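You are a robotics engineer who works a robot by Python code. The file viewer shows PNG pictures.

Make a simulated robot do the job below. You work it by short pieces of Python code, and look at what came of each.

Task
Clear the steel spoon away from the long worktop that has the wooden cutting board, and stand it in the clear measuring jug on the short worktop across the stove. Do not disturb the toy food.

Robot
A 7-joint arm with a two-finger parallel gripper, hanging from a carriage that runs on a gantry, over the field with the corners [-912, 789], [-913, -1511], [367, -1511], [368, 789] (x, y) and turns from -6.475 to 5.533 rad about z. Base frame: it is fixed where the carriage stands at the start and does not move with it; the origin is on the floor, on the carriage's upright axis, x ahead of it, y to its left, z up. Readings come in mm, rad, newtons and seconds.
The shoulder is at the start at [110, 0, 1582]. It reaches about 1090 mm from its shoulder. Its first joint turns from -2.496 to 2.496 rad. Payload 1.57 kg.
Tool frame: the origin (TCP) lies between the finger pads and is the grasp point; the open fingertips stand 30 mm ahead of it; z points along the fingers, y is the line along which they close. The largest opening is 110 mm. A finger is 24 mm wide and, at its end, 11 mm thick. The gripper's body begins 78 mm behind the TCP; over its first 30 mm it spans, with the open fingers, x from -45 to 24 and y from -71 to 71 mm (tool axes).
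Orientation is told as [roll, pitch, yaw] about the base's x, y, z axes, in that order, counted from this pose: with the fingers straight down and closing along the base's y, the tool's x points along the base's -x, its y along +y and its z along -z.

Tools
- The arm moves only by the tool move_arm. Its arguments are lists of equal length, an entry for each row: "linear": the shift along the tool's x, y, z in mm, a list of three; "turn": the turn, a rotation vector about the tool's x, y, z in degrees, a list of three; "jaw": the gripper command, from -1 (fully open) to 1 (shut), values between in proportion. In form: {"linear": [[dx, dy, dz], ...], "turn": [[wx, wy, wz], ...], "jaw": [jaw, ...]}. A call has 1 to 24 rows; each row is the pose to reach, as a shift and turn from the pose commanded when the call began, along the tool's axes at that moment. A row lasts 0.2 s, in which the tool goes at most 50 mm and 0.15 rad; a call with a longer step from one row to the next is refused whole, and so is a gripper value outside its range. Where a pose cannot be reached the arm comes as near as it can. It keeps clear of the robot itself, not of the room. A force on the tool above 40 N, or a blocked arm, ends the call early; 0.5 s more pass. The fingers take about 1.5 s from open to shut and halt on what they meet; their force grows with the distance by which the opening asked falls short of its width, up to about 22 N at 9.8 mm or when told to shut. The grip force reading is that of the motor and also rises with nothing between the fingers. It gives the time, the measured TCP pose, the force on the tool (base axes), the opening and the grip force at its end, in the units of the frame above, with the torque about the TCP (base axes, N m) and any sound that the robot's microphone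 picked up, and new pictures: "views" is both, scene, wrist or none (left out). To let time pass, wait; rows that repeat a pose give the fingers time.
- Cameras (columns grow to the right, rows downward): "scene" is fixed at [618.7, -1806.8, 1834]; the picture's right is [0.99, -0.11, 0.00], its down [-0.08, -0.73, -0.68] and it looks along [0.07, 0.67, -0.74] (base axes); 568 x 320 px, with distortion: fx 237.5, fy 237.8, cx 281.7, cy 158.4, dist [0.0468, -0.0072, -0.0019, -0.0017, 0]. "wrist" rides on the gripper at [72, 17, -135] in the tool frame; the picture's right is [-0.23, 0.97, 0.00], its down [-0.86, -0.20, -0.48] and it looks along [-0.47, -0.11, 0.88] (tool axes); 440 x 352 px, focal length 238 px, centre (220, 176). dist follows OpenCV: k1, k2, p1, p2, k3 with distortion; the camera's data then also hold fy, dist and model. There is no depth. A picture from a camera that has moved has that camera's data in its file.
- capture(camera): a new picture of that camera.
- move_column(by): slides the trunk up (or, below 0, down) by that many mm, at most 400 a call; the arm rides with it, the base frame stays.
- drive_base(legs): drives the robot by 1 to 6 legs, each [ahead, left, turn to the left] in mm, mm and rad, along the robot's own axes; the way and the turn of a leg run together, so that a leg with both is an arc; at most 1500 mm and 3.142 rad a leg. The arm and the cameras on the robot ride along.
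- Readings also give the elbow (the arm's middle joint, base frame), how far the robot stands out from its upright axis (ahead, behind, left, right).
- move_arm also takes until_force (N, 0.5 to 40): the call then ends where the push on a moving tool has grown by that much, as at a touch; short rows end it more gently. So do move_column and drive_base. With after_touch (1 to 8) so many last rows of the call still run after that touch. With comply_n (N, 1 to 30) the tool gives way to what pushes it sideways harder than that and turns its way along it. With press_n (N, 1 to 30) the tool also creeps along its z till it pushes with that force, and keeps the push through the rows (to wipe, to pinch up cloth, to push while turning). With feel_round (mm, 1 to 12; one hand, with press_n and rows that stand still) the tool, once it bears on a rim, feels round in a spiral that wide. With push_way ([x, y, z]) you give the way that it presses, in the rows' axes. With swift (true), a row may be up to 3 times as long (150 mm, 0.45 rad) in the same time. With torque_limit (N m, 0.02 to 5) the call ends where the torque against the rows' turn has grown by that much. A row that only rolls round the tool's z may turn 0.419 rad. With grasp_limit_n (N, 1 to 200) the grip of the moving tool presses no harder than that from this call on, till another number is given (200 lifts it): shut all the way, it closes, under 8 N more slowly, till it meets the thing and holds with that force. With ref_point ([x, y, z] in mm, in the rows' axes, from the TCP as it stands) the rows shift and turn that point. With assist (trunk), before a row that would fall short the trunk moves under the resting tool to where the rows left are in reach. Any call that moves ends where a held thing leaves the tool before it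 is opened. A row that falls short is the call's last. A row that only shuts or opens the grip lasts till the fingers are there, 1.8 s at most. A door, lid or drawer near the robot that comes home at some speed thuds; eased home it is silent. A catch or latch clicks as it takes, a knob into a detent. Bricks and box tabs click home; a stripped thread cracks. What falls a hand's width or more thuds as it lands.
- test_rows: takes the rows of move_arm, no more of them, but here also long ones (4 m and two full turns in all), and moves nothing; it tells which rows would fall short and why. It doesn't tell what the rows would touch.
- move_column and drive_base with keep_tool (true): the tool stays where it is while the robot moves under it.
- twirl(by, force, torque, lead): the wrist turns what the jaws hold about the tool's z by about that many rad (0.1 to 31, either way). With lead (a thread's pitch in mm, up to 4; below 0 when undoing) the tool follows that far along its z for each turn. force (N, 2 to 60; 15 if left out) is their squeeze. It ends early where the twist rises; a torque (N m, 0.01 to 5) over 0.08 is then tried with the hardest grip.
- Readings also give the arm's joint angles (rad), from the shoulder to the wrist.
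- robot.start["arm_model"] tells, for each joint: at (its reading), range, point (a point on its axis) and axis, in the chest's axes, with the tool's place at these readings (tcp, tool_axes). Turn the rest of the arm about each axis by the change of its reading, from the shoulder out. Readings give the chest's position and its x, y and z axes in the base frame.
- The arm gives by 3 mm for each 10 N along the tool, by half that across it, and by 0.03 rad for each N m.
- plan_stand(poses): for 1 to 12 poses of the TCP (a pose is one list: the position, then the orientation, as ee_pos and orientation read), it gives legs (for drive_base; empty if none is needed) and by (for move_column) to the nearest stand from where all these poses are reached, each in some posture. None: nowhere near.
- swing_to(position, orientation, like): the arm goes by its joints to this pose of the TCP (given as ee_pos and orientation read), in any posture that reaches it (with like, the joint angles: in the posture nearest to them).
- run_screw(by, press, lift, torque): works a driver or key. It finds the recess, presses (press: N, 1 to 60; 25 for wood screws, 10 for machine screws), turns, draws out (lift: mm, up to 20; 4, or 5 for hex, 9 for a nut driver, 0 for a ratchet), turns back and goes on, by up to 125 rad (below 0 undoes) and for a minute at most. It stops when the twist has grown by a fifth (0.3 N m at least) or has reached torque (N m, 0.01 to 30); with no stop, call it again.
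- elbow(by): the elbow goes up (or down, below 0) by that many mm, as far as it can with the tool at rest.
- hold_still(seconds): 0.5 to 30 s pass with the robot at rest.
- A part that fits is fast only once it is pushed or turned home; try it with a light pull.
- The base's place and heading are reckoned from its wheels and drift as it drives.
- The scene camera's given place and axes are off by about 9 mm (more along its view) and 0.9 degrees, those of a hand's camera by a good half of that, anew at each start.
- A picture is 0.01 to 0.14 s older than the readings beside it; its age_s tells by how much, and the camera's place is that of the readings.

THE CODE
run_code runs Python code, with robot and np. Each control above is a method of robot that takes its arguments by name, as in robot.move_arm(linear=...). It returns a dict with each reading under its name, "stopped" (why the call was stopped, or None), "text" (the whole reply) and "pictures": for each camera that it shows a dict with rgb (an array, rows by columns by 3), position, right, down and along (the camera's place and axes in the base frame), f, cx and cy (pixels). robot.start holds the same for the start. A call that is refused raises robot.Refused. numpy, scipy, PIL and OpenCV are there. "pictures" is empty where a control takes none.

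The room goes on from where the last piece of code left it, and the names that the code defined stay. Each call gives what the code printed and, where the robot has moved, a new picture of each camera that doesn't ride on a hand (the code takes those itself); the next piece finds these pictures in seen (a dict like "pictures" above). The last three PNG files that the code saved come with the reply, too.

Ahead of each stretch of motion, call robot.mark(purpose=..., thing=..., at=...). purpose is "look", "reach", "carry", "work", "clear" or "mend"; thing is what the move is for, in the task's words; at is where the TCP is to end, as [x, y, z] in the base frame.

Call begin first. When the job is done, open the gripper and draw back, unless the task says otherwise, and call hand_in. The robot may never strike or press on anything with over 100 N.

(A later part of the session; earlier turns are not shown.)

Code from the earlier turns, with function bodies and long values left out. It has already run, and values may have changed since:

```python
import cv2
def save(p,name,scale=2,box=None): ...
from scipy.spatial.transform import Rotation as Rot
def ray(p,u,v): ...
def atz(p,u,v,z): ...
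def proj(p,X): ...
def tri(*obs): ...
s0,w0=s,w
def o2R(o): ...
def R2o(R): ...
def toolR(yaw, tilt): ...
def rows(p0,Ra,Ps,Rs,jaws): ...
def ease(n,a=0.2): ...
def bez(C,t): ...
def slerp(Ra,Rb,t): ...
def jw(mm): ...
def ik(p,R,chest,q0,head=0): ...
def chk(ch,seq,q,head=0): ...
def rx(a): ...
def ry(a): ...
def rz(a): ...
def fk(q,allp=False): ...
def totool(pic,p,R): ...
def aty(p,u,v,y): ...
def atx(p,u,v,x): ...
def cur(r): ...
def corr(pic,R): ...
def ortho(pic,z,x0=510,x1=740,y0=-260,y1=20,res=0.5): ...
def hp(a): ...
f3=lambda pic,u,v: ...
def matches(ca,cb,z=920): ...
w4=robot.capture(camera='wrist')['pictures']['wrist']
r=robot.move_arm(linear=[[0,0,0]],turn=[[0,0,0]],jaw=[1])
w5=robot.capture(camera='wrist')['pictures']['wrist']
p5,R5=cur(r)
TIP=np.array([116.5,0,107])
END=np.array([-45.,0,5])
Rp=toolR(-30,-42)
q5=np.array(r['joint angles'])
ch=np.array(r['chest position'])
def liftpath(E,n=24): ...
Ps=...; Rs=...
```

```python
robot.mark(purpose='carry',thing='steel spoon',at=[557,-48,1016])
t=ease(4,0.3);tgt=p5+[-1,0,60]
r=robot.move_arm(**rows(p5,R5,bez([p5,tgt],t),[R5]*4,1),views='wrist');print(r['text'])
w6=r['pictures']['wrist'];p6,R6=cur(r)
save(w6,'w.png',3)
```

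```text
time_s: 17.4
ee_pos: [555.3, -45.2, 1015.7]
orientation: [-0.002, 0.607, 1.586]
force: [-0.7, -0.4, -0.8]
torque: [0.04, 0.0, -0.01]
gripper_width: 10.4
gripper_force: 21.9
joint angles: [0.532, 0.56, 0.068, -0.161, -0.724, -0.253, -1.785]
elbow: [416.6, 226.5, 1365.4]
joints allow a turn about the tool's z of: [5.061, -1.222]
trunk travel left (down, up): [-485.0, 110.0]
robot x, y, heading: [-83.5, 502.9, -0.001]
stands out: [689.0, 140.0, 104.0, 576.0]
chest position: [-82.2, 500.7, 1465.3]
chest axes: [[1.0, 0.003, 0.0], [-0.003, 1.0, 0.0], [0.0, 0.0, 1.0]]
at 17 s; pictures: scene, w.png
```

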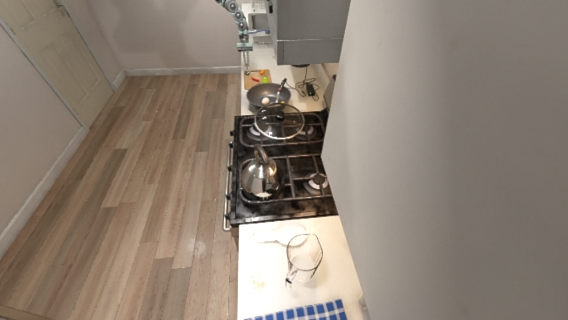

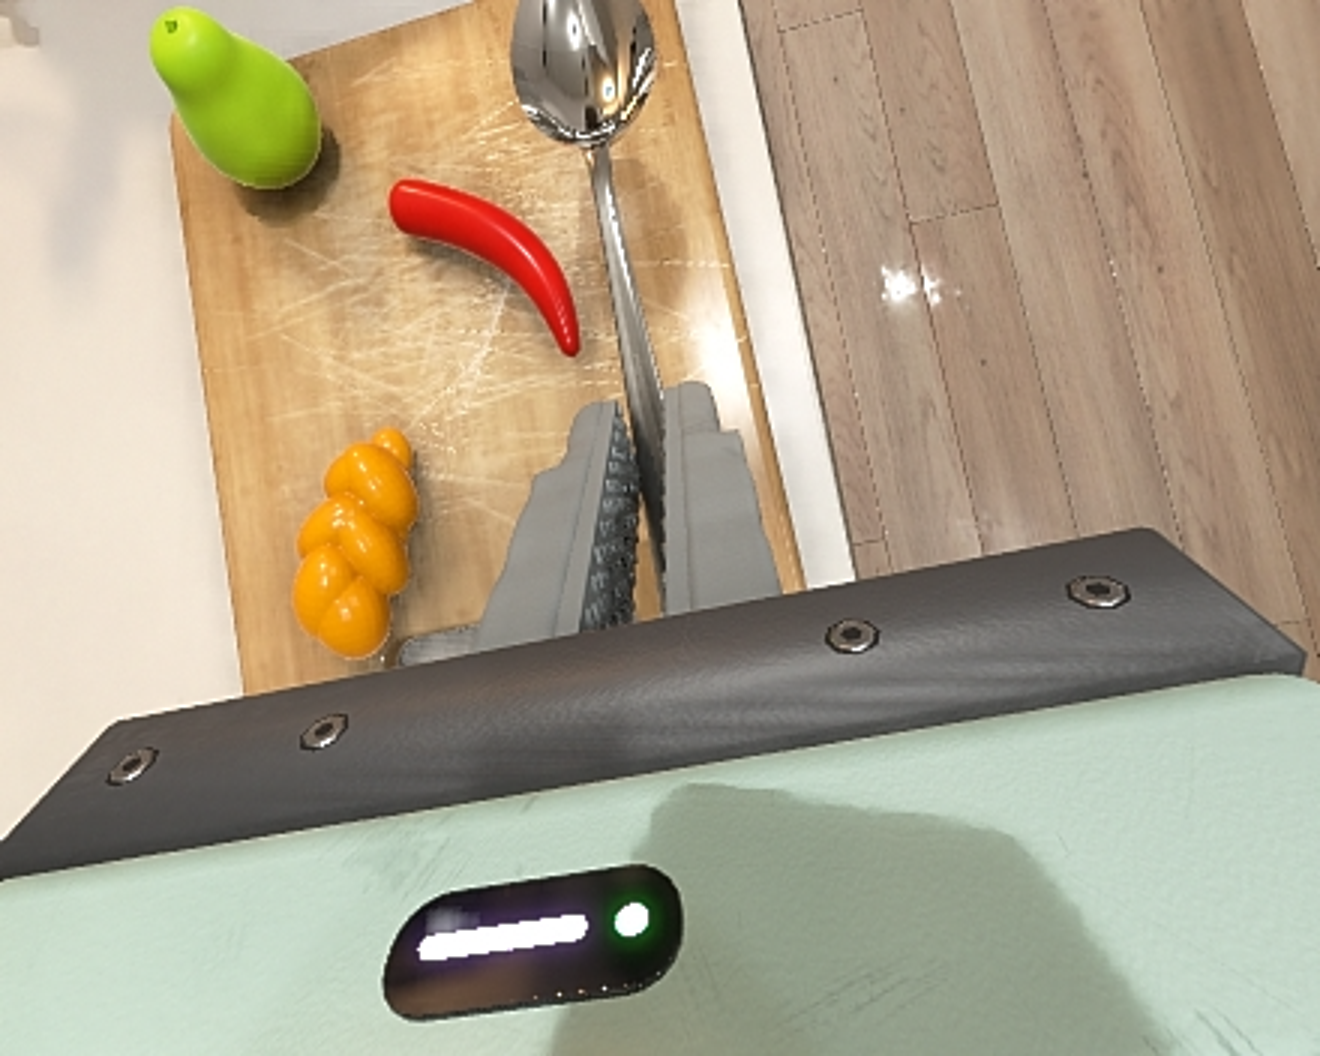

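```python
E=np.array([470,-195,1255.]);n=20;t=ease(n,0.15)
Ps=bez([p6,p6+[-5,-5,90],[515,-120,1200],E],t);Rs=slerp(R6,Rp,t)
print(chk(ch,list(zip(Ps,Rs)),np.array(r['joint angles']))[0])
print(np.array([P+R@TIP for P,R in zip(Ps,Rs)])[::3])
rw=rows(p6,R6,Ps,Rs,1);tr=robot.test_rows(**rw);print(tr['text'])
if 'every row' in tr['text']:
    robot.mark(purpose='carry',thing='steel spoon',at=E.tolist())
    r=robot.move_arm(**rw,views='both');print(r['text'])
    w7=r['pictures']['wrist'];s7=r['pictures']['scene'];p7,R7=cur(r)
    save(w7,'w.png',2.5);save(s7,'a.png',6,(170,0,330,140))
    print(p7+R7@TIP,(proj(s7,p7+R7@TIP)[0]-[170,0])*6)
    for z in (950,1000,1100,1150): print(z,atz(s0,240.5,178,z),atz(s0,256,146,z))
```

```text
[(0, 0.73), (0, 0.72), (0, 0.7), (0, 0.68), (0, 0.71), (0, 0.73), (0, 0.74), (0, 0.76), (0, 0.77), (0, 0.78), (0, 0.79), (0, 0.79), (0, 0.8), (0, 0.79), (0, 0.79), (0, 0.78), (0, 0.77), (0, 0.76), (0, 0.75), (0, 0.74)]
[[ 555.3 -201.9  996. ]
 [ 520.2 -201.8 1017.1]
 [ 480.9 -198.2 1035.5]
 [ 454.  -191.1 1048.4]
 [ 442.5 -183.8 1061. ]
 [ 445.8 -181.5 1078. ]
 [ 456.1 -186.8 1096.1]]
every row is in reach
time_s: 22.0
ee_pos: [471.4, -192.7, 1254.7]
orientation: [-0.009, -0.733, -0.52]
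force: [0.7, 0.5, -0.3]
torque: [-0.06, -0.01, -0.01]
gripper_width: 10.3
gripper_force: 22.0
joint angles: [0.614, 0.548, 0.368, 0.061, 0.478, -0.45, -0.817]
elbow: [249.0, 107.6, 1425.5]
joints allow a turn about the tool's z of: [3.84, -2.443]
trunk travel left (down, up): [-485.0, 110.0]
robot x, y, heading: [-83.6, 502.9, -0.001]
stands out: [583.0, 140.0, 106.0, 726.0]
chest position: [-80.7, 502.5, 1466.7]
chest axes: [[1.0, 0.003, 0.0], [-0.003, 1.0, 0.0006], [0.0, -0.0006, 1.0]]
[ 457.9 -186.1 1097.2] [373.5 349.8]
950 [  500.1 -1101.3   950. ] [ 579.7 -894.3  950. ]
1000 [  506.8 -1141.2  1000. ] [ 581.9 -945.9 1000. ]
1100 [  520.2 -1221.   1100. ] [  586.3 -1049.1  1100. ]
1150 [  527.  -1260.9  1150. ] [  588.5 -1100.7  1150. ]
at 22 s; pictures: scene, w.png, a.png
```

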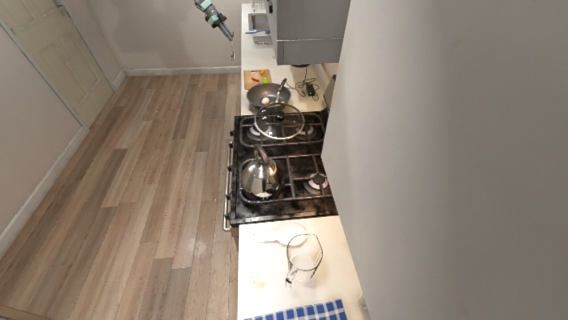

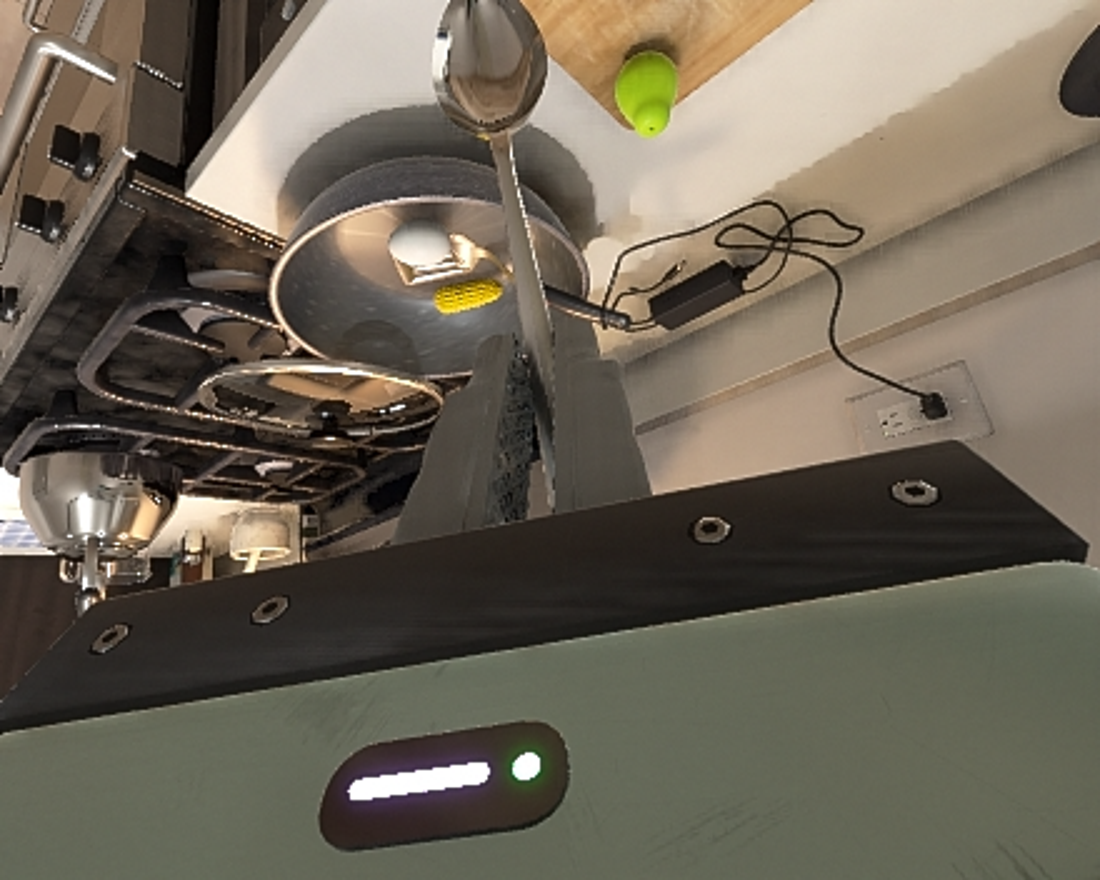

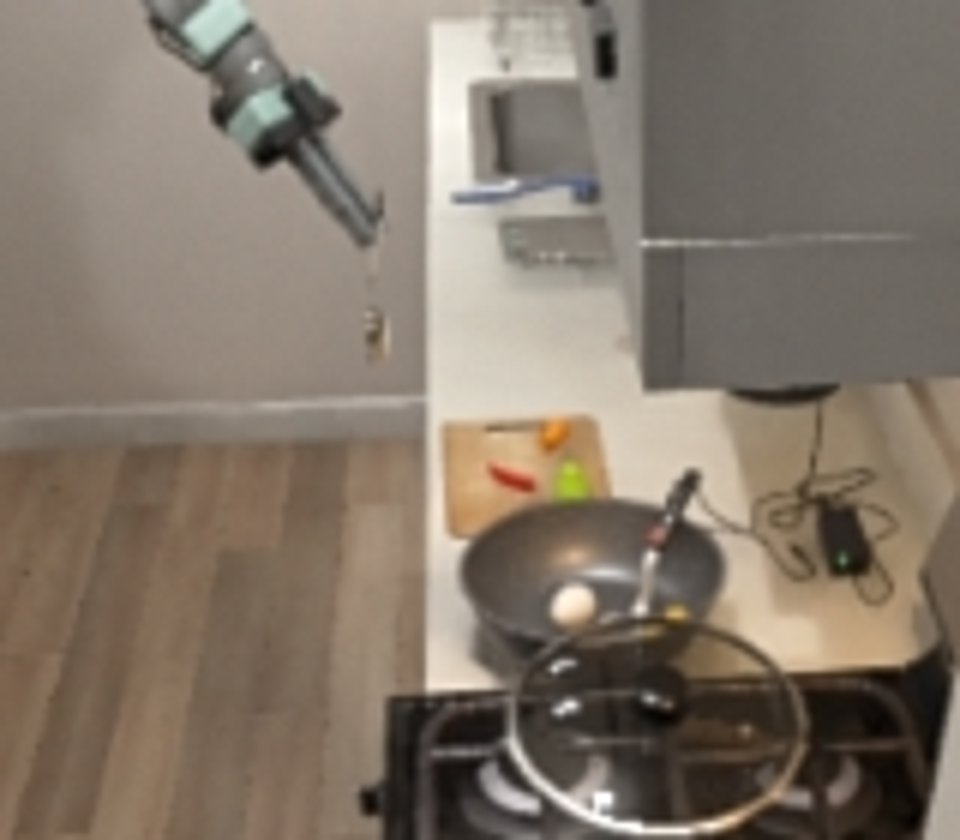

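```python
robot.mark(purpose='carry',thing='steel spoon',at=[496,-1478,1255])
r=robot.drive_base(legs=[[25,-1285,0]]);print(r['text'])
s8=r['pictures']['scene'];p8,R8=cur(r)
w8=robot.capture(camera='wrist')['pictures']['wrist'];c8=corr(w8,R8)
save(w8,'w.png',3);save(s8,'a.png',5,(130,130,380,320))
```

```text
time_s: 28.7
ee_pos: [453.2, -1531.9, 1254.8]
orientation: [-0.008, -0.738, -0.551]
force: [-0.6, 0.4, -1.6]
torque: [0.01, 0.01, -0.01]
gripper_width: 10.3
gripper_force: 22.1
joint angles: [0.618, 0.548, 0.367, 0.059, 0.483, -0.45, -0.822]
elbow: [240.2, -1224.7, 1429.2]
trunk travel left (down, up): [-485.0, 110.0]
robot x, y, heading: [-74.4, -819.5, -0.033]
stands out: [583.0, 140.0, 106.0, 727.0]
chest position: [-74.6, -818.0, 1467.1]
chest axes: [[0.9995, -0.031, -0.0001], [0.031, 0.9995, 0.0001], [0.0001, -0.0001, 1.0]]
at 29 s; pictures: scene, w.png, a.png
```

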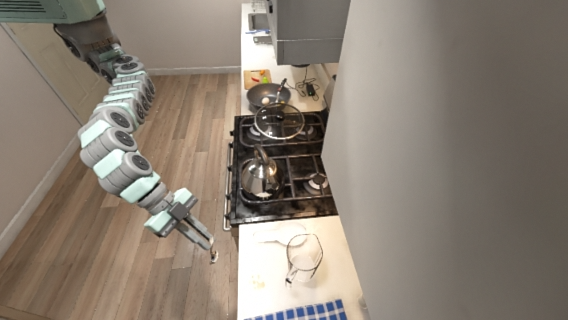

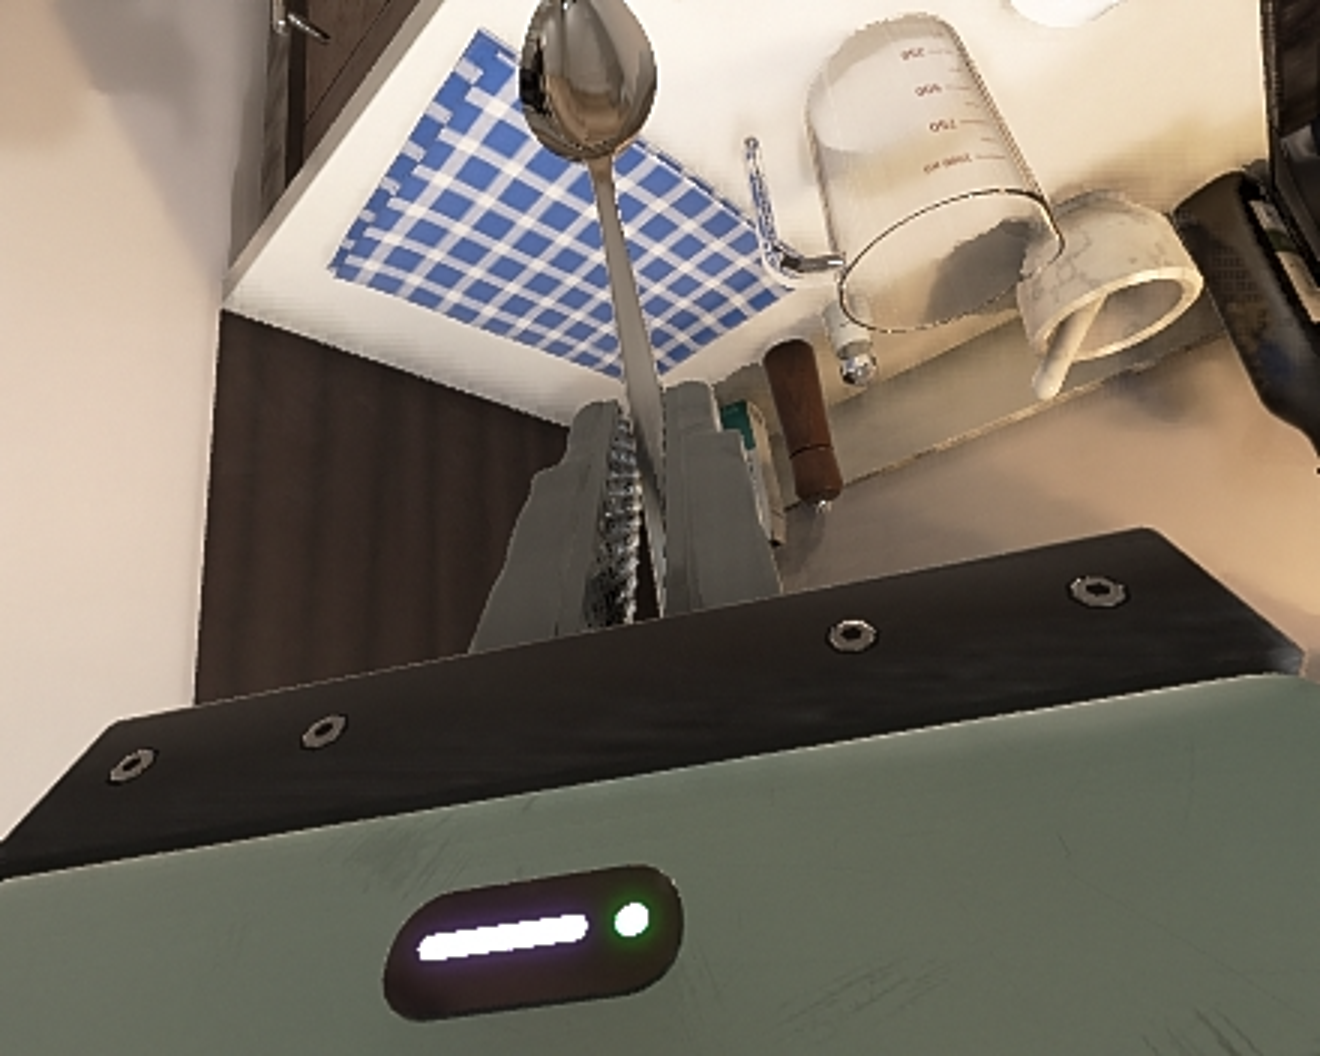

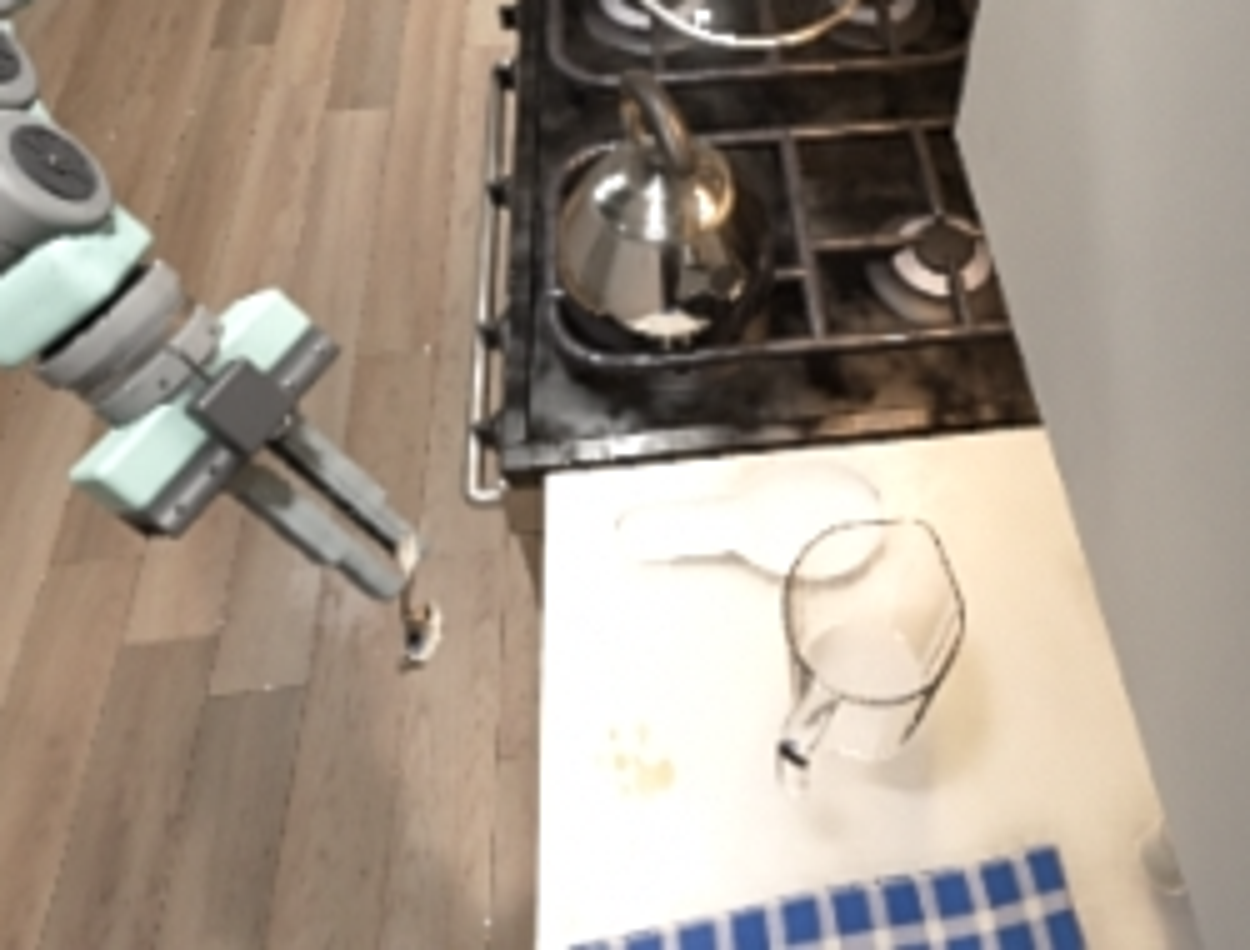

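```python
save(w8,'w.png',9,(240,0,370,120))
for n,X in dict(tip=TIP,end=END,f1=[-12,16,30],f2=[-12,-16,30],b1=[-22,55,-78],b2=[-22,-55,-78]).items():
    print(n,(proj(s8,p8+R8@np.array(X))[0]+.5-[130,130])*5)
for z in (900,905,910):
    print(z,'edge',atz(*f3(c8,445,0),z),atz(*f3(c8,222,303),z),'cloth',atz(*f3(c8,481,28),z),atz(s8,130+570/5-.5,130+944/5-.5,z),'stove',atz(*f3(c8,1260,0),z),atz(*f3(c8,1268,158),z),atz(s8,130+1040/5,130+427/5,z))
```

```text
tip [414.4 657.5]
end [422.  561.1]
f1 [445.4 561.3]
f2 [405.8 618.8]
b1 [350.6 361.2]
b2 [183.2 558.2]
900 edge [  505.2 -1662.8   900. ] [  504.3 -1979.8   900. ] cloth [  527.9 -1662.4   900. ] [  511.4 -1643.9   900. ] stove [  877.2 -1319.5   900. ] [ 1061.4 -1320.4   900. ] [  919.1 -1314.4   900. ]
905 edge [  503.3 -1660.2   905. ] [  502.4 -1973.2   905. ] cloth [  525.7 -1659.8   905. ] [  512.  -1644.8   905. ] stove [  870.8 -1321.    905. ] [ 1052.7 -1321.9   905. ] [  917.4 -1317.    905. ]
910 edge [  501.3 -1657.5   910. ] [  500.5 -1966.7   910. ] cloth [  523.5 -1657.1   910. ] [  512.6 -1645.6   910. ] stove [  864.3 -1322.5   910. ] [ 1044.  -1323.4   910. ] [  915.8 -1319.7   910. ]
at 29 s; pictures: w.png
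```

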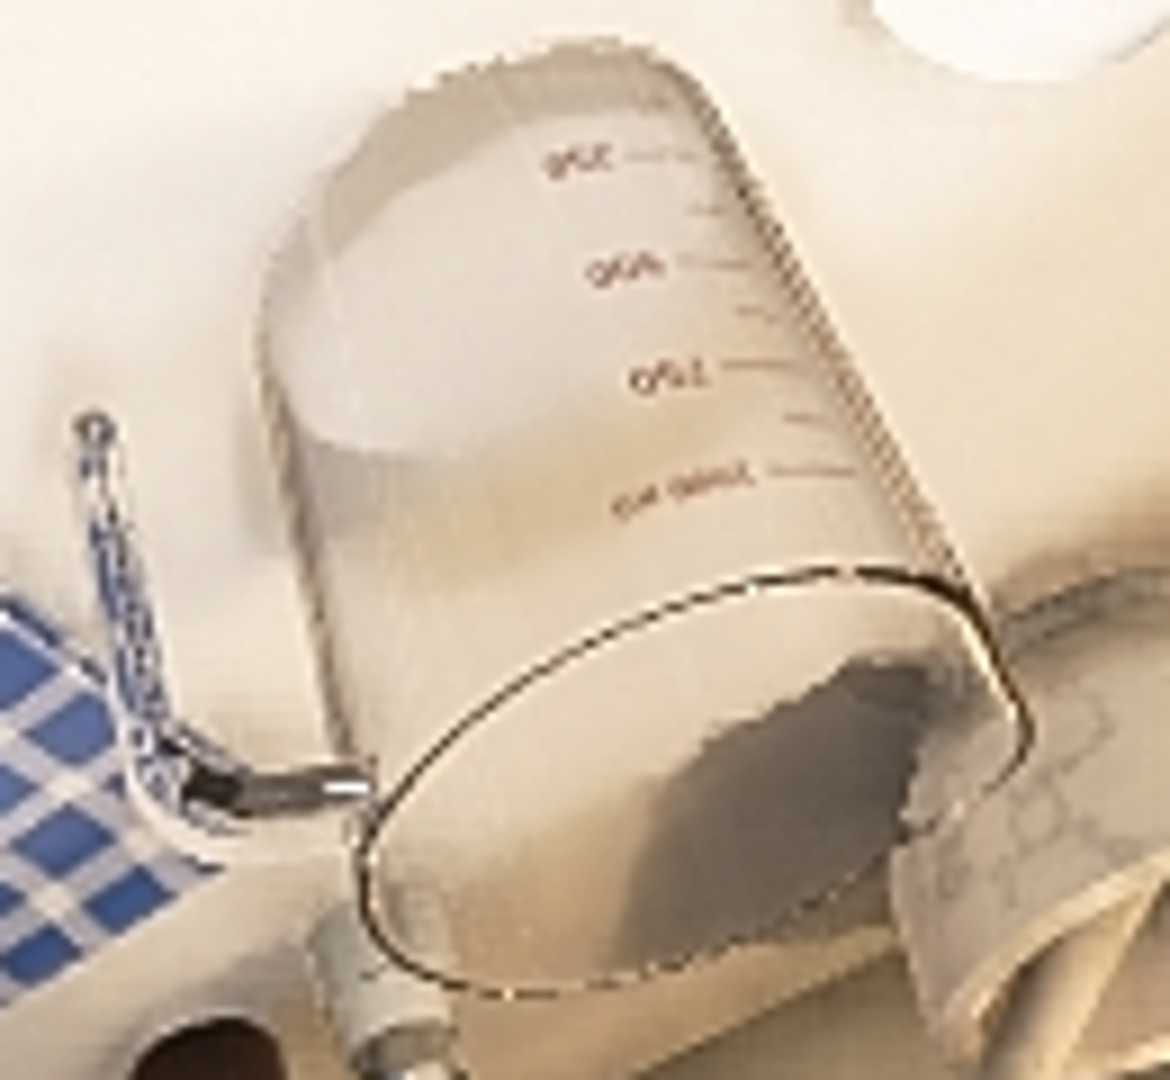

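```python
def circ(P):
    P=np.array(P)[:,:2];A=np.c_[2*P,np.ones(len(P))];x=np.linalg.lstsq(A,(P**2).sum(1),rcond=None)[0]
    rr=np.sqrt(x[2]+x[0]**2+x[1]**2);return x[:2],round(rr,1),round(float(np.std(np.linalg.norm(P-x[:2],axis=1))),2)
g=lambda u,v:(240+u/9-.5,v/9-.5)
rim=[(363,860),(400,785),(500,698),(600,637),(720,592),(850,571),(930,583),(385,945),(450,988),(540,995),(650,972),(770,925)]
bot=[(262,290),(325,180),(430,90),(590,38),(680,65)]
bot2=[(320,440),(430,458),(350,225),(450,160),(560,115),(670,115)]
rims=[(432,420),(450,365),(500,331),(445,485),(485,528),(545,542),(600,525)]
for z in (900,905,910): print('bot',z,circ([atz(c8,*g(*q),z) for q in bot]))
for z in (910,920,930): print('bot2',z,circ([atz(c8,*g(*q),z) for q in bot2]))
for z in (1040,1050,1060,1070,1080): print('rim',z,circ([atz(c8,*g(*q),z) for q in rim]),circ([atz(s0,215+u/6-.5,180+v/6-.5,z) for u,v in rims]))
```

```text
bot 900 (array([  748.2, -1520.6]), np.float64(52.8), 0.26)
bot 905 (array([  743.3, -1519.7]), np.float64(52.2), 0.26)
bot 910 (array([  738.4, -1518.7]), np.float64(51.5), 0.26)
bot2 910 (array([  744.6, -1519.6]), np.float64(43.3), 2.39)
bot2 920 (array([  734.6, -1517.7]), np.float64(42.2), 2.33)
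bot2 930 (array([  724.7, -1515.9]), np.float64(41.1), 2.27)
rim 1040 (array([  756.3, -1523.6]), np.float64(61.6), 0.75) (array([  725.5, -1504.7]), np.float64(59.0), 0.62)
rim 1050 (array([  741.2, -1520.7]), np.float64(59.3), 0.72) (array([  724.2, -1508.5]), np.float64(58.3), 0.61)
rim 1060 (array([  726. , -1517.7]), np.float64(57.1), 0.7) (array([  722.8, -1512.3]), np.float64(57.6), 0.6)
rim 1070 (array([  710.9, -1514.8]), np.float64(54.8), 0.67) (array([  721.5, -1516.1]), np.float64(56.8), 0.6)
rim 1080 (array([  695.8, -1511.9]), np.float64(52.5), 0.64) (array([  720.1, -1519.9]), np.float64(56.1), 0.59)
at 29 s; pictures: none, as the robot has not moved
```

```python
J=np.array([741,-1520.]);hd=-0.032
d=np.array([733,-1535])-p8[:2]
ch8=np.array(r['chest position'])+np.r_[d,0]
Rf=toolR(-31.6,-30);tt=np.linspace(.2,1,5)
print(chk(ch8,list(zip(bez([[733,-1535,1255],[753,-1527,1055]],tt),slerp(R8,Rf,tt))),np.array(r['joint angles']),hd))
leg=rz(hd)[:2,:2].T@d;print(leg)
robot.mark(purpose='carry',thing='steel spoon',at=[733,-1535,1255])
r=robot.drive_base(legs=[[float(leg[0]),float(leg[1]),0]]);print(r['text'])
s9=r['pictures']['scene'];p9,R9=cur(r)
w9=robot.capture(camera='wrist')['pictures']['wrist'];c9=corr(w9,R9)
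def overlay(pic,pts,sc):
    im=cv2.resize(pic['rgb'],None,fx=sc,fy=sc,interpolation=cv2.INTER_CUBIC).copy()
    for u,v in proj(pic,pts): cv2.circle(im,(int((u+.5)*sc),int((v+.5)*sc)),2,(255,0,255),-1)
    return im
a=np.linspace(0,2*np.pi,40);RIM=np.c_[J[0]+59*np.cos(a),J[1]+59*np.sin(a),0*a+1050]
save(overlay(c9,RIM,3),'w.png',1);save(s9,'a.png',6,(190,150,380,320))
for n,X in dict(tip=TIP,end=END).items(): print(n,p9+R9@X,(proj(s9,p9+R9@X)[0]+.5-[190,150])*6)
```

```text
([(0, 0.71), (0, 0.67), (0, 0.7), (6, 0.75), (18, 0.72)], array([ 1.1,  0.5,  0. , -0. ,  0.3, -0.3, -0.7]))
[279.8   5.9]
time_s: 31.1
ee_pos: [573.9, -1532.9, 1254.9]
orientation: [-0.008, -0.739, -0.551]
force: [0.2, 0.4, 0.3]
torque: [0.0, 0.0, -0.01]
gripper_width: 0.1
gripper_force: 17.3
joint angles: [0.618, 0.548, 0.368, 0.059, 0.483, -0.45, -0.822]
elbow: [365.5, -1225.4, 1426.2]
trunk travel left (down, up): [-485.0, 110.0]
robot x, y, heading: [46.4, -819.7, -0.032]
stands out: [580.0, 140.0, 106.0, 727.0]
chest position: [45.9, -820.3, 1467.4]
chest axes: [[0.9995, -0.0311, 0.0001], [0.0311, 0.9995, 0.0], [-0.0001, 0.0, 1.0]]
heard: thud
stopped in leg 1: the held thing left the tool; the commanded pose is now the measured one
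tip [  561.5 -1526.3  1097.3] [381.2 642.6]
end [  605.1 -1552.1  1281.5] [451.8 522.3]
at 31 s; pictures: scene, w.png, a.png
```

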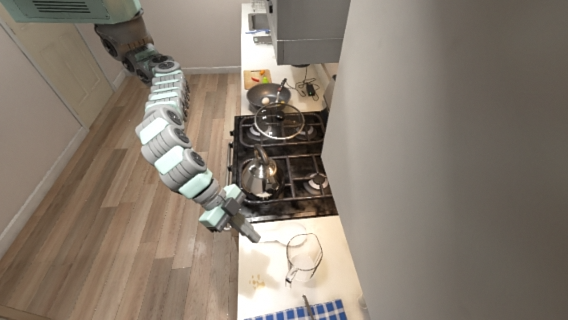

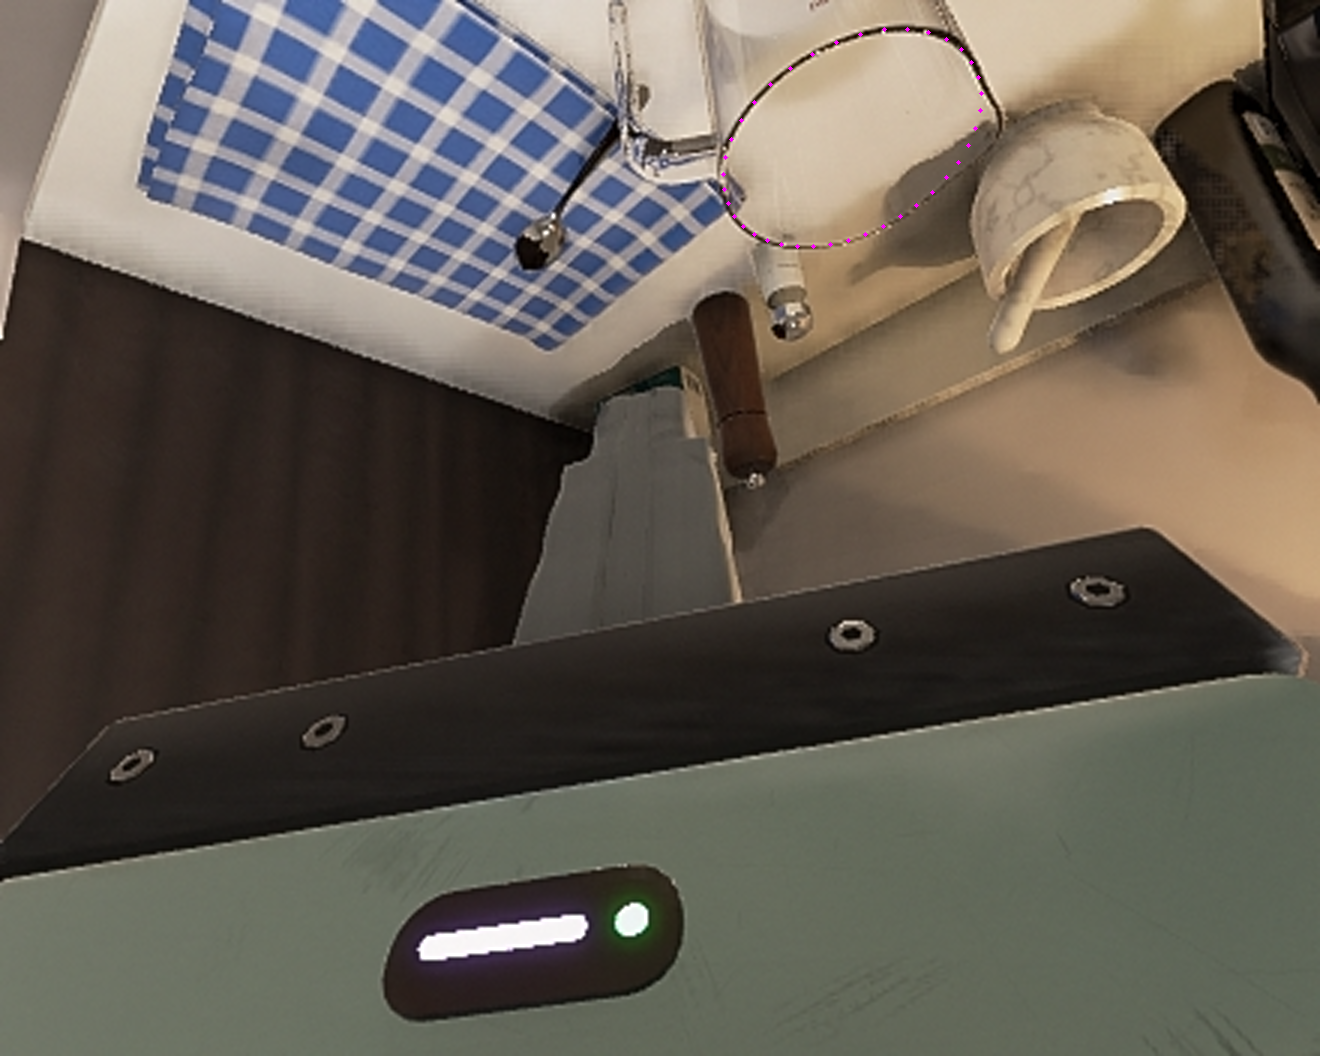

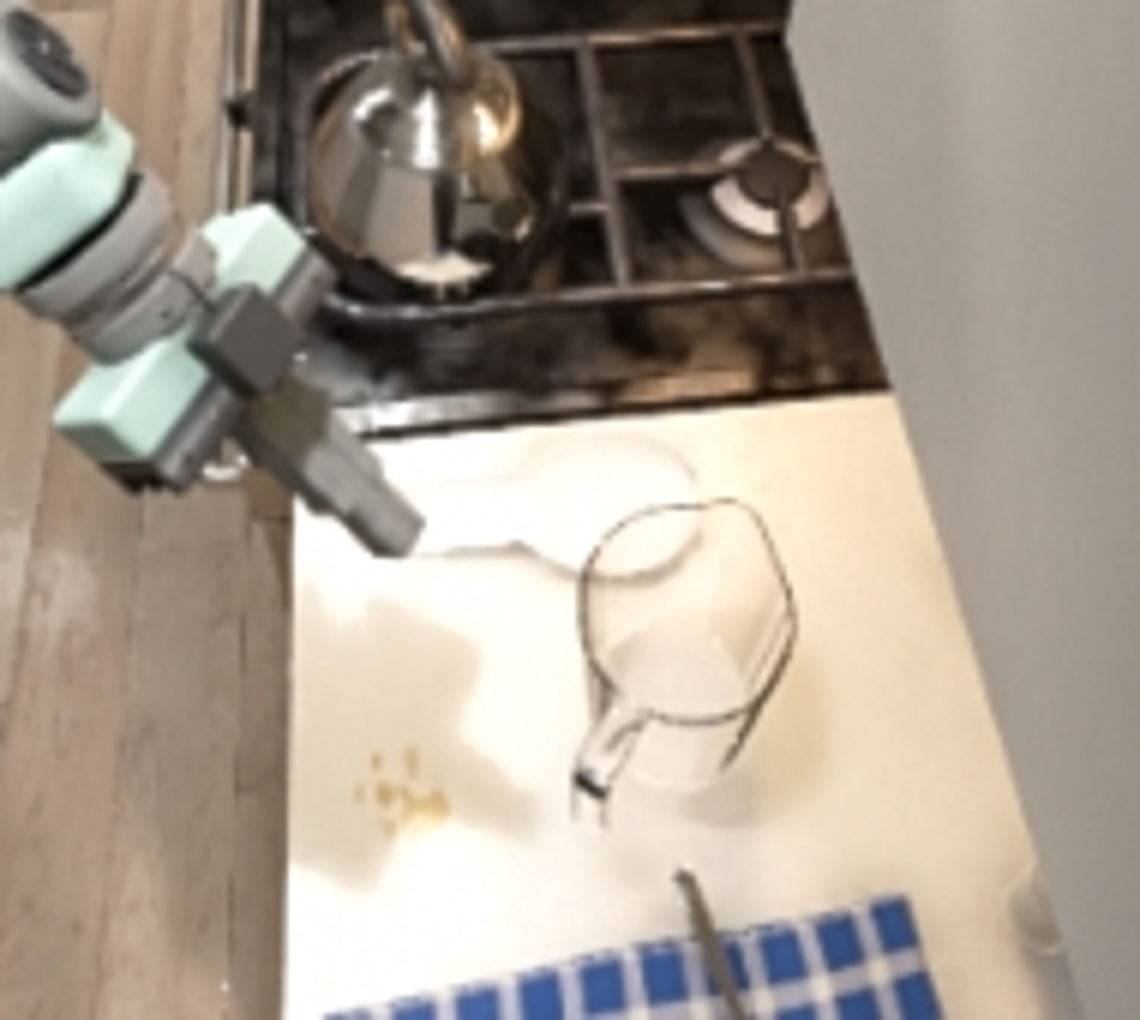

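```python
save(np.hstack([x['rgb'][0:215,165:255] for x in (w5,w6,w7,w8)]),'b.png',4.5)
save(w9,'w.png',10,(150,0,260,105))
for z in (906,915):
    print(z,'end',atz(*f3(c9,641,86),z),'mid',atz(*f3(c9,600,152),z),'neck',atz(*f3(c9,556,217),z),'tip',atz(*f3(c9,524,268),z))
    print(atz(s9,190+683/6-.5,150+872/6-.5,z)+[16,-13,0],atz(s9,190+738/6-.5,150+1018/6-.5,z)+[16,-13,0])
print('jug handle',tri((c8,*g(160,820)),f3(c9,632,168)),tri((c8,*g(370,790)),f3(c9,718,152)))
print('cloth corner',tri(f3(c8,329,272),f3(c9,137,190)))
print('panel corner',tri(f3(c8,221,308),f3(c9,21,238)))
```

```text
906 end [  739.1 -1624.8   906. ] mid [  753.3 -1676.6   906. ] neck [  767.9 -1739.6   906. ] tip [  783.2 -1797.3   906. ]
[  732.3 -1613.8   906. ] [  750.1 -1684.7   906. ]
915 end [  733.1 -1620.9   915. ] mid [  746.9 -1671.5   915. ] neck [  761.2 -1733.1   915. ] tip [  776.2 -1789.5   915. ]
[  731.3 -1615.8   915. ] [  749. -1686.   915.]
jug handle (array([  679.8, -1598. ,  1034.6]), [1.6, 1.6]) (array([  700.9, -1563. ,  1039.3]), [1.3, 1.3])
cloth corner (array([  545.1, -1883.5,   913.2]), [0.7, 0.7])
panel corner (array([  504.1, -1980.9,   905.2]), [0.8, 0.8])
at 31 s; pictures: b.png, w.png
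```

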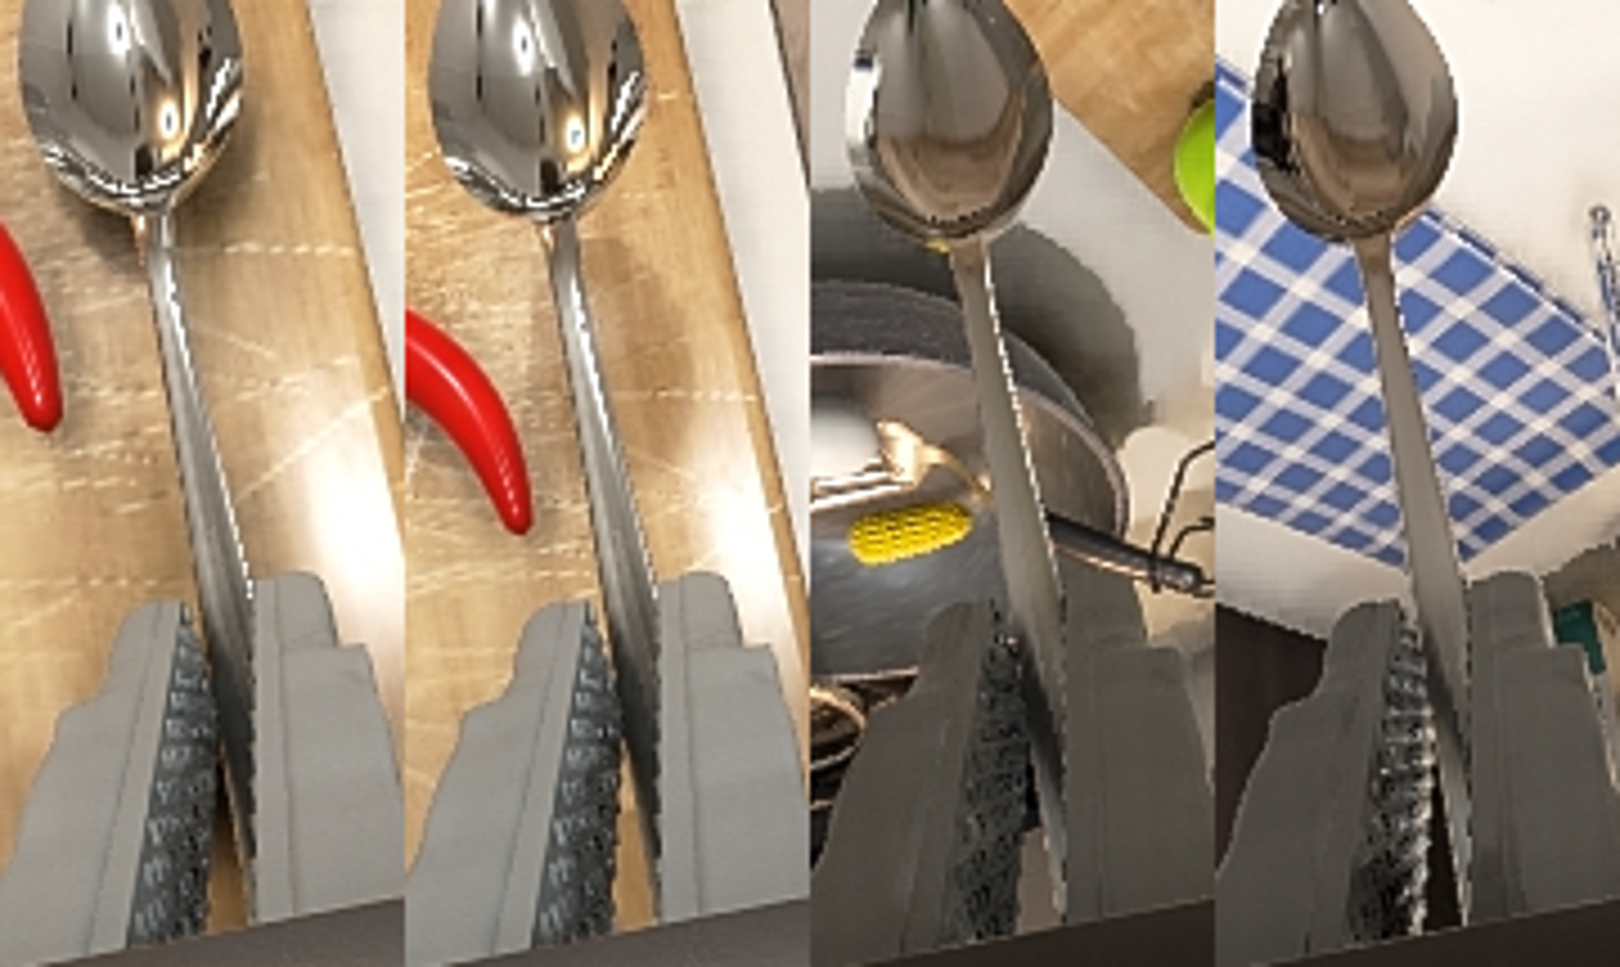

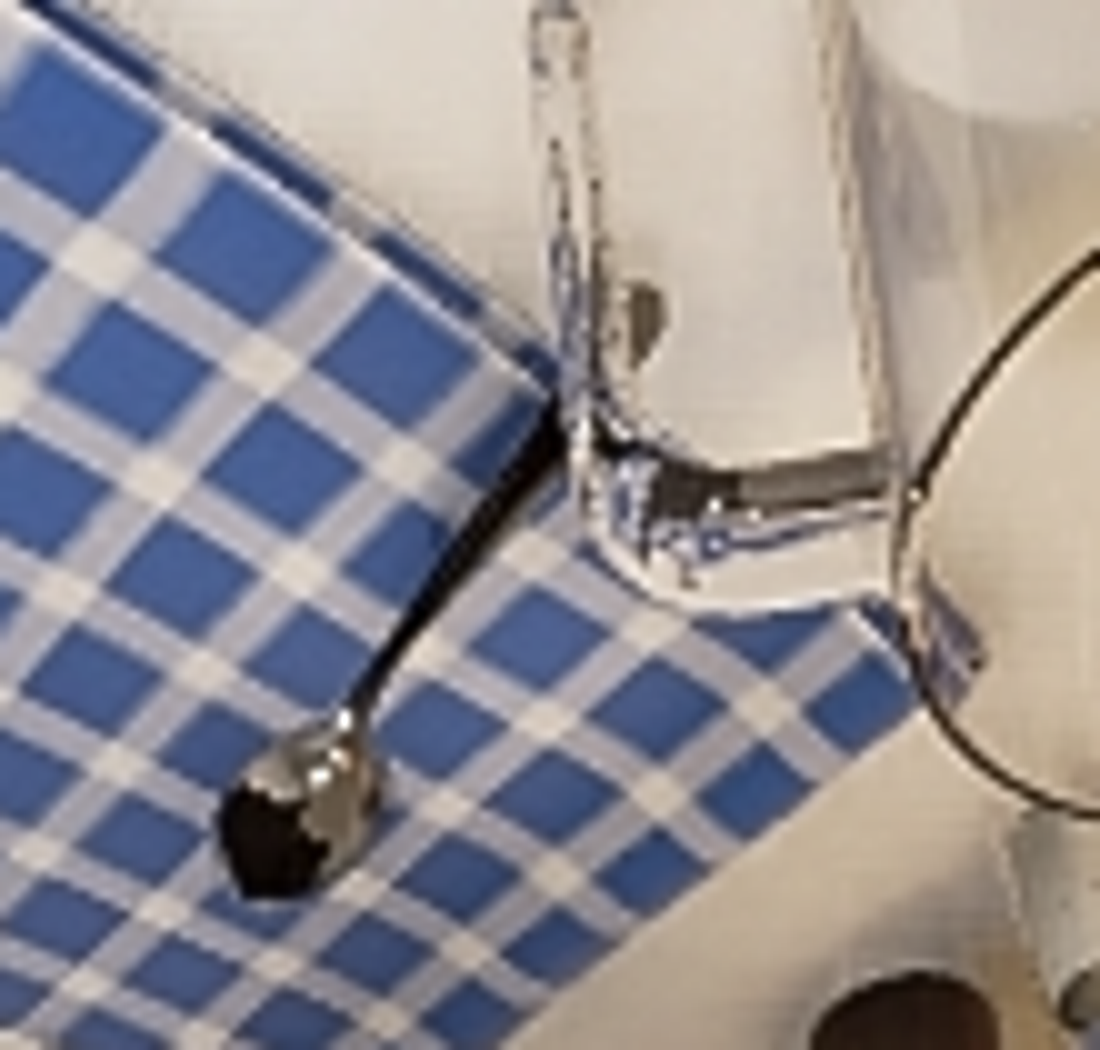

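```python
G=np.array([740,-1643,937.]);Rv=toolR(104.5,0)
def ikbest(P,R,ch,head=-0.032):
    best=None
    for q0 in ([0.3,.5,.3,0,0,-.4,-1.5],[0.3,.3,0.1,.3,0,-.4,-1.5],[0.6,.4,-.3,.1,0,-.3,-1]):
        q,e,n=ik(P,R,np.array(ch,float),np.array(q0),head)
        k=(round(e),round(float(np.abs(n[:6]).max()),2))
        if best is None or k<best[0]: best=(k,q)
    return best
for cz in (1467,1400):
  for cy in (-1490,-1350,-1200):
    for cx in (-140,-80,-20,40,100):
        chh=[cx,cy,cz];az=np.degrees(np.arctan2(-1520-cy,741-cx-110));Ri=toolR(az,-66)
        o=[ikbest(P,R,chh) for P,R in((G,Rv),(G+[0,-20,80],Rv),([748,-1522,1232],Ri),([748,-1522,1070],Ri))]
        print(chh,round(az),[x[0] for x in o],round(o[0][1][6],2))
```

```text
[-140, -1490, 1467] -2 [(87, 0.65), (76, 0.72), (0, 0.61), (0, 0.38)] -2.02
[-80, -1490, 1467] -2 [(44, 0.64), (32, 0.72), (0, 0.69), (0, 0.53)] -2.03
[-20, -1490, 1467] -3 [(1, 0.68), (0, 0.76), (0, 0.85), (0, 0.68)] -2.05
[40, -1490, 1467] -3 [(0, 0.77), (0, 0.89), (3, 1.0), (0, 0.82)] -1.81
[100, -1490, 1467] -3 [(0, 0.98), (0, 1.0), (59, 1.0), (0, 0.94)] -1.89
[-140, -1350, 1467] -12 [(116, 0.65), (107, 0.73), (0, 0.59), (0, 0.36)] -2.18
[-80, -1350, 1467] -13 [(74, 0.65), (65, 0.72), (0, 0.66), (0, 0.47)] -2.21
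[-20, -1350, 1467] -15 [(33, 0.65), (25, 0.72), (0, 0.8), (0, 0.63)] -2.24
[40, -1350, 1467] -16 [(0, 0.68), (0, 0.76), (0, 0.95), (0, 0.77)] -2.18
[100, -1350, 1467] -18 [(0, 0.8), (0, 0.89), (36, 1.0), (0, 0.89)] -2.05
[-140, -1200, 1467] -23 [(165, 0.66), (158, 0.73), (0, 0.52), (0, 0.3)] -2.34
[-80, -1200, 1467] -24 [(125, 0.66), (119, 0.73), (0, 0.6), (0, 0.38)] -2.38
[-20, -1200, 1467] -26 [(87, 0.65), (81, 0.72), (0, 0.67), (0, 0.49)] -2.42
[40, -1200, 1467] -28 [(51, 0.65), (45, 0.72), (0, 0.8), (0, 0.64)] -2.46
[100, -1200, 1467] -31 [(17, 0.67), (11, 0.74), (0, 0.94), (0, 0.76)] -2.52
[-140, -1490, 1400] -2 [(74, 0.71), (69, 0.79), (0, 0.68), (0, 0.49)] -2.02
[-80, -1490, 1400] -2 [(31, 0.71), (25, 0.79), (0, 0.76), (0, 0.61)] -2.03
[-20, -1490, 1400] -3 [(0, 0.75), (0, 0.83), (0, 0.87), (0, 0.77)] -1.91
[40, -1490, 1400] -3 [(0, 0.91), (0, 0.95), (10, 1.0), (0, 0.91)] -1.79
[100, -1490, 1400] -3 [(0, 1.0), (32, 1.0), (63, 1.0), (15, 1.0)] -1.85
[-140, -1350, 1400] -12 [(103, 0.71), (100, 0.79), (0, 0.66), (0, 0.46)] -2.18
[-80, -1350, 1400] -13 [(61, 0.71), (58, 0.79), (0, 0.74), (0, 0.56)] -2.21
[-20, -1350, 1400] -15 [(21, 0.72), (18, 0.79), (0, 0.82), (0, 0.72)] -2.24
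[40, -1350, 1400] -16 [(0, 0.75), (0, 0.83), (0, 0.98), (0, 0.86)] -2.11
[100, -1350, 1400] -18 [(0, 0.94), (0, 0.95), (41, 1.0), (0, 0.99)] -2.03
[-140, -1200, 1400] -23 [(152, 0.72), (150, 0.78), (0, 0.59), (0, 0.39)] -2.34
[-80, -1200, 1400] -24 [(112, 0.71), (112, 0.78), (0, 0.67), (0, 0.48)] -2.38
[-20, -1200, 1400] -26 [(75, 0.71), (74, 0.79), (0, 0.74), (0, 0.58)] -2.42
[40, -1200, 1400] -28 [(38, 0.71), (38, 0.79), (0, 0.82), (0, 0.72)] -2.46
[100, -1200, 1400] -31 [(4, 0.74), (4, 0.8), (0, 0.96), (0, 0.85)] -2.51
at 31 s; pictures: none, as the robot has not moved
```

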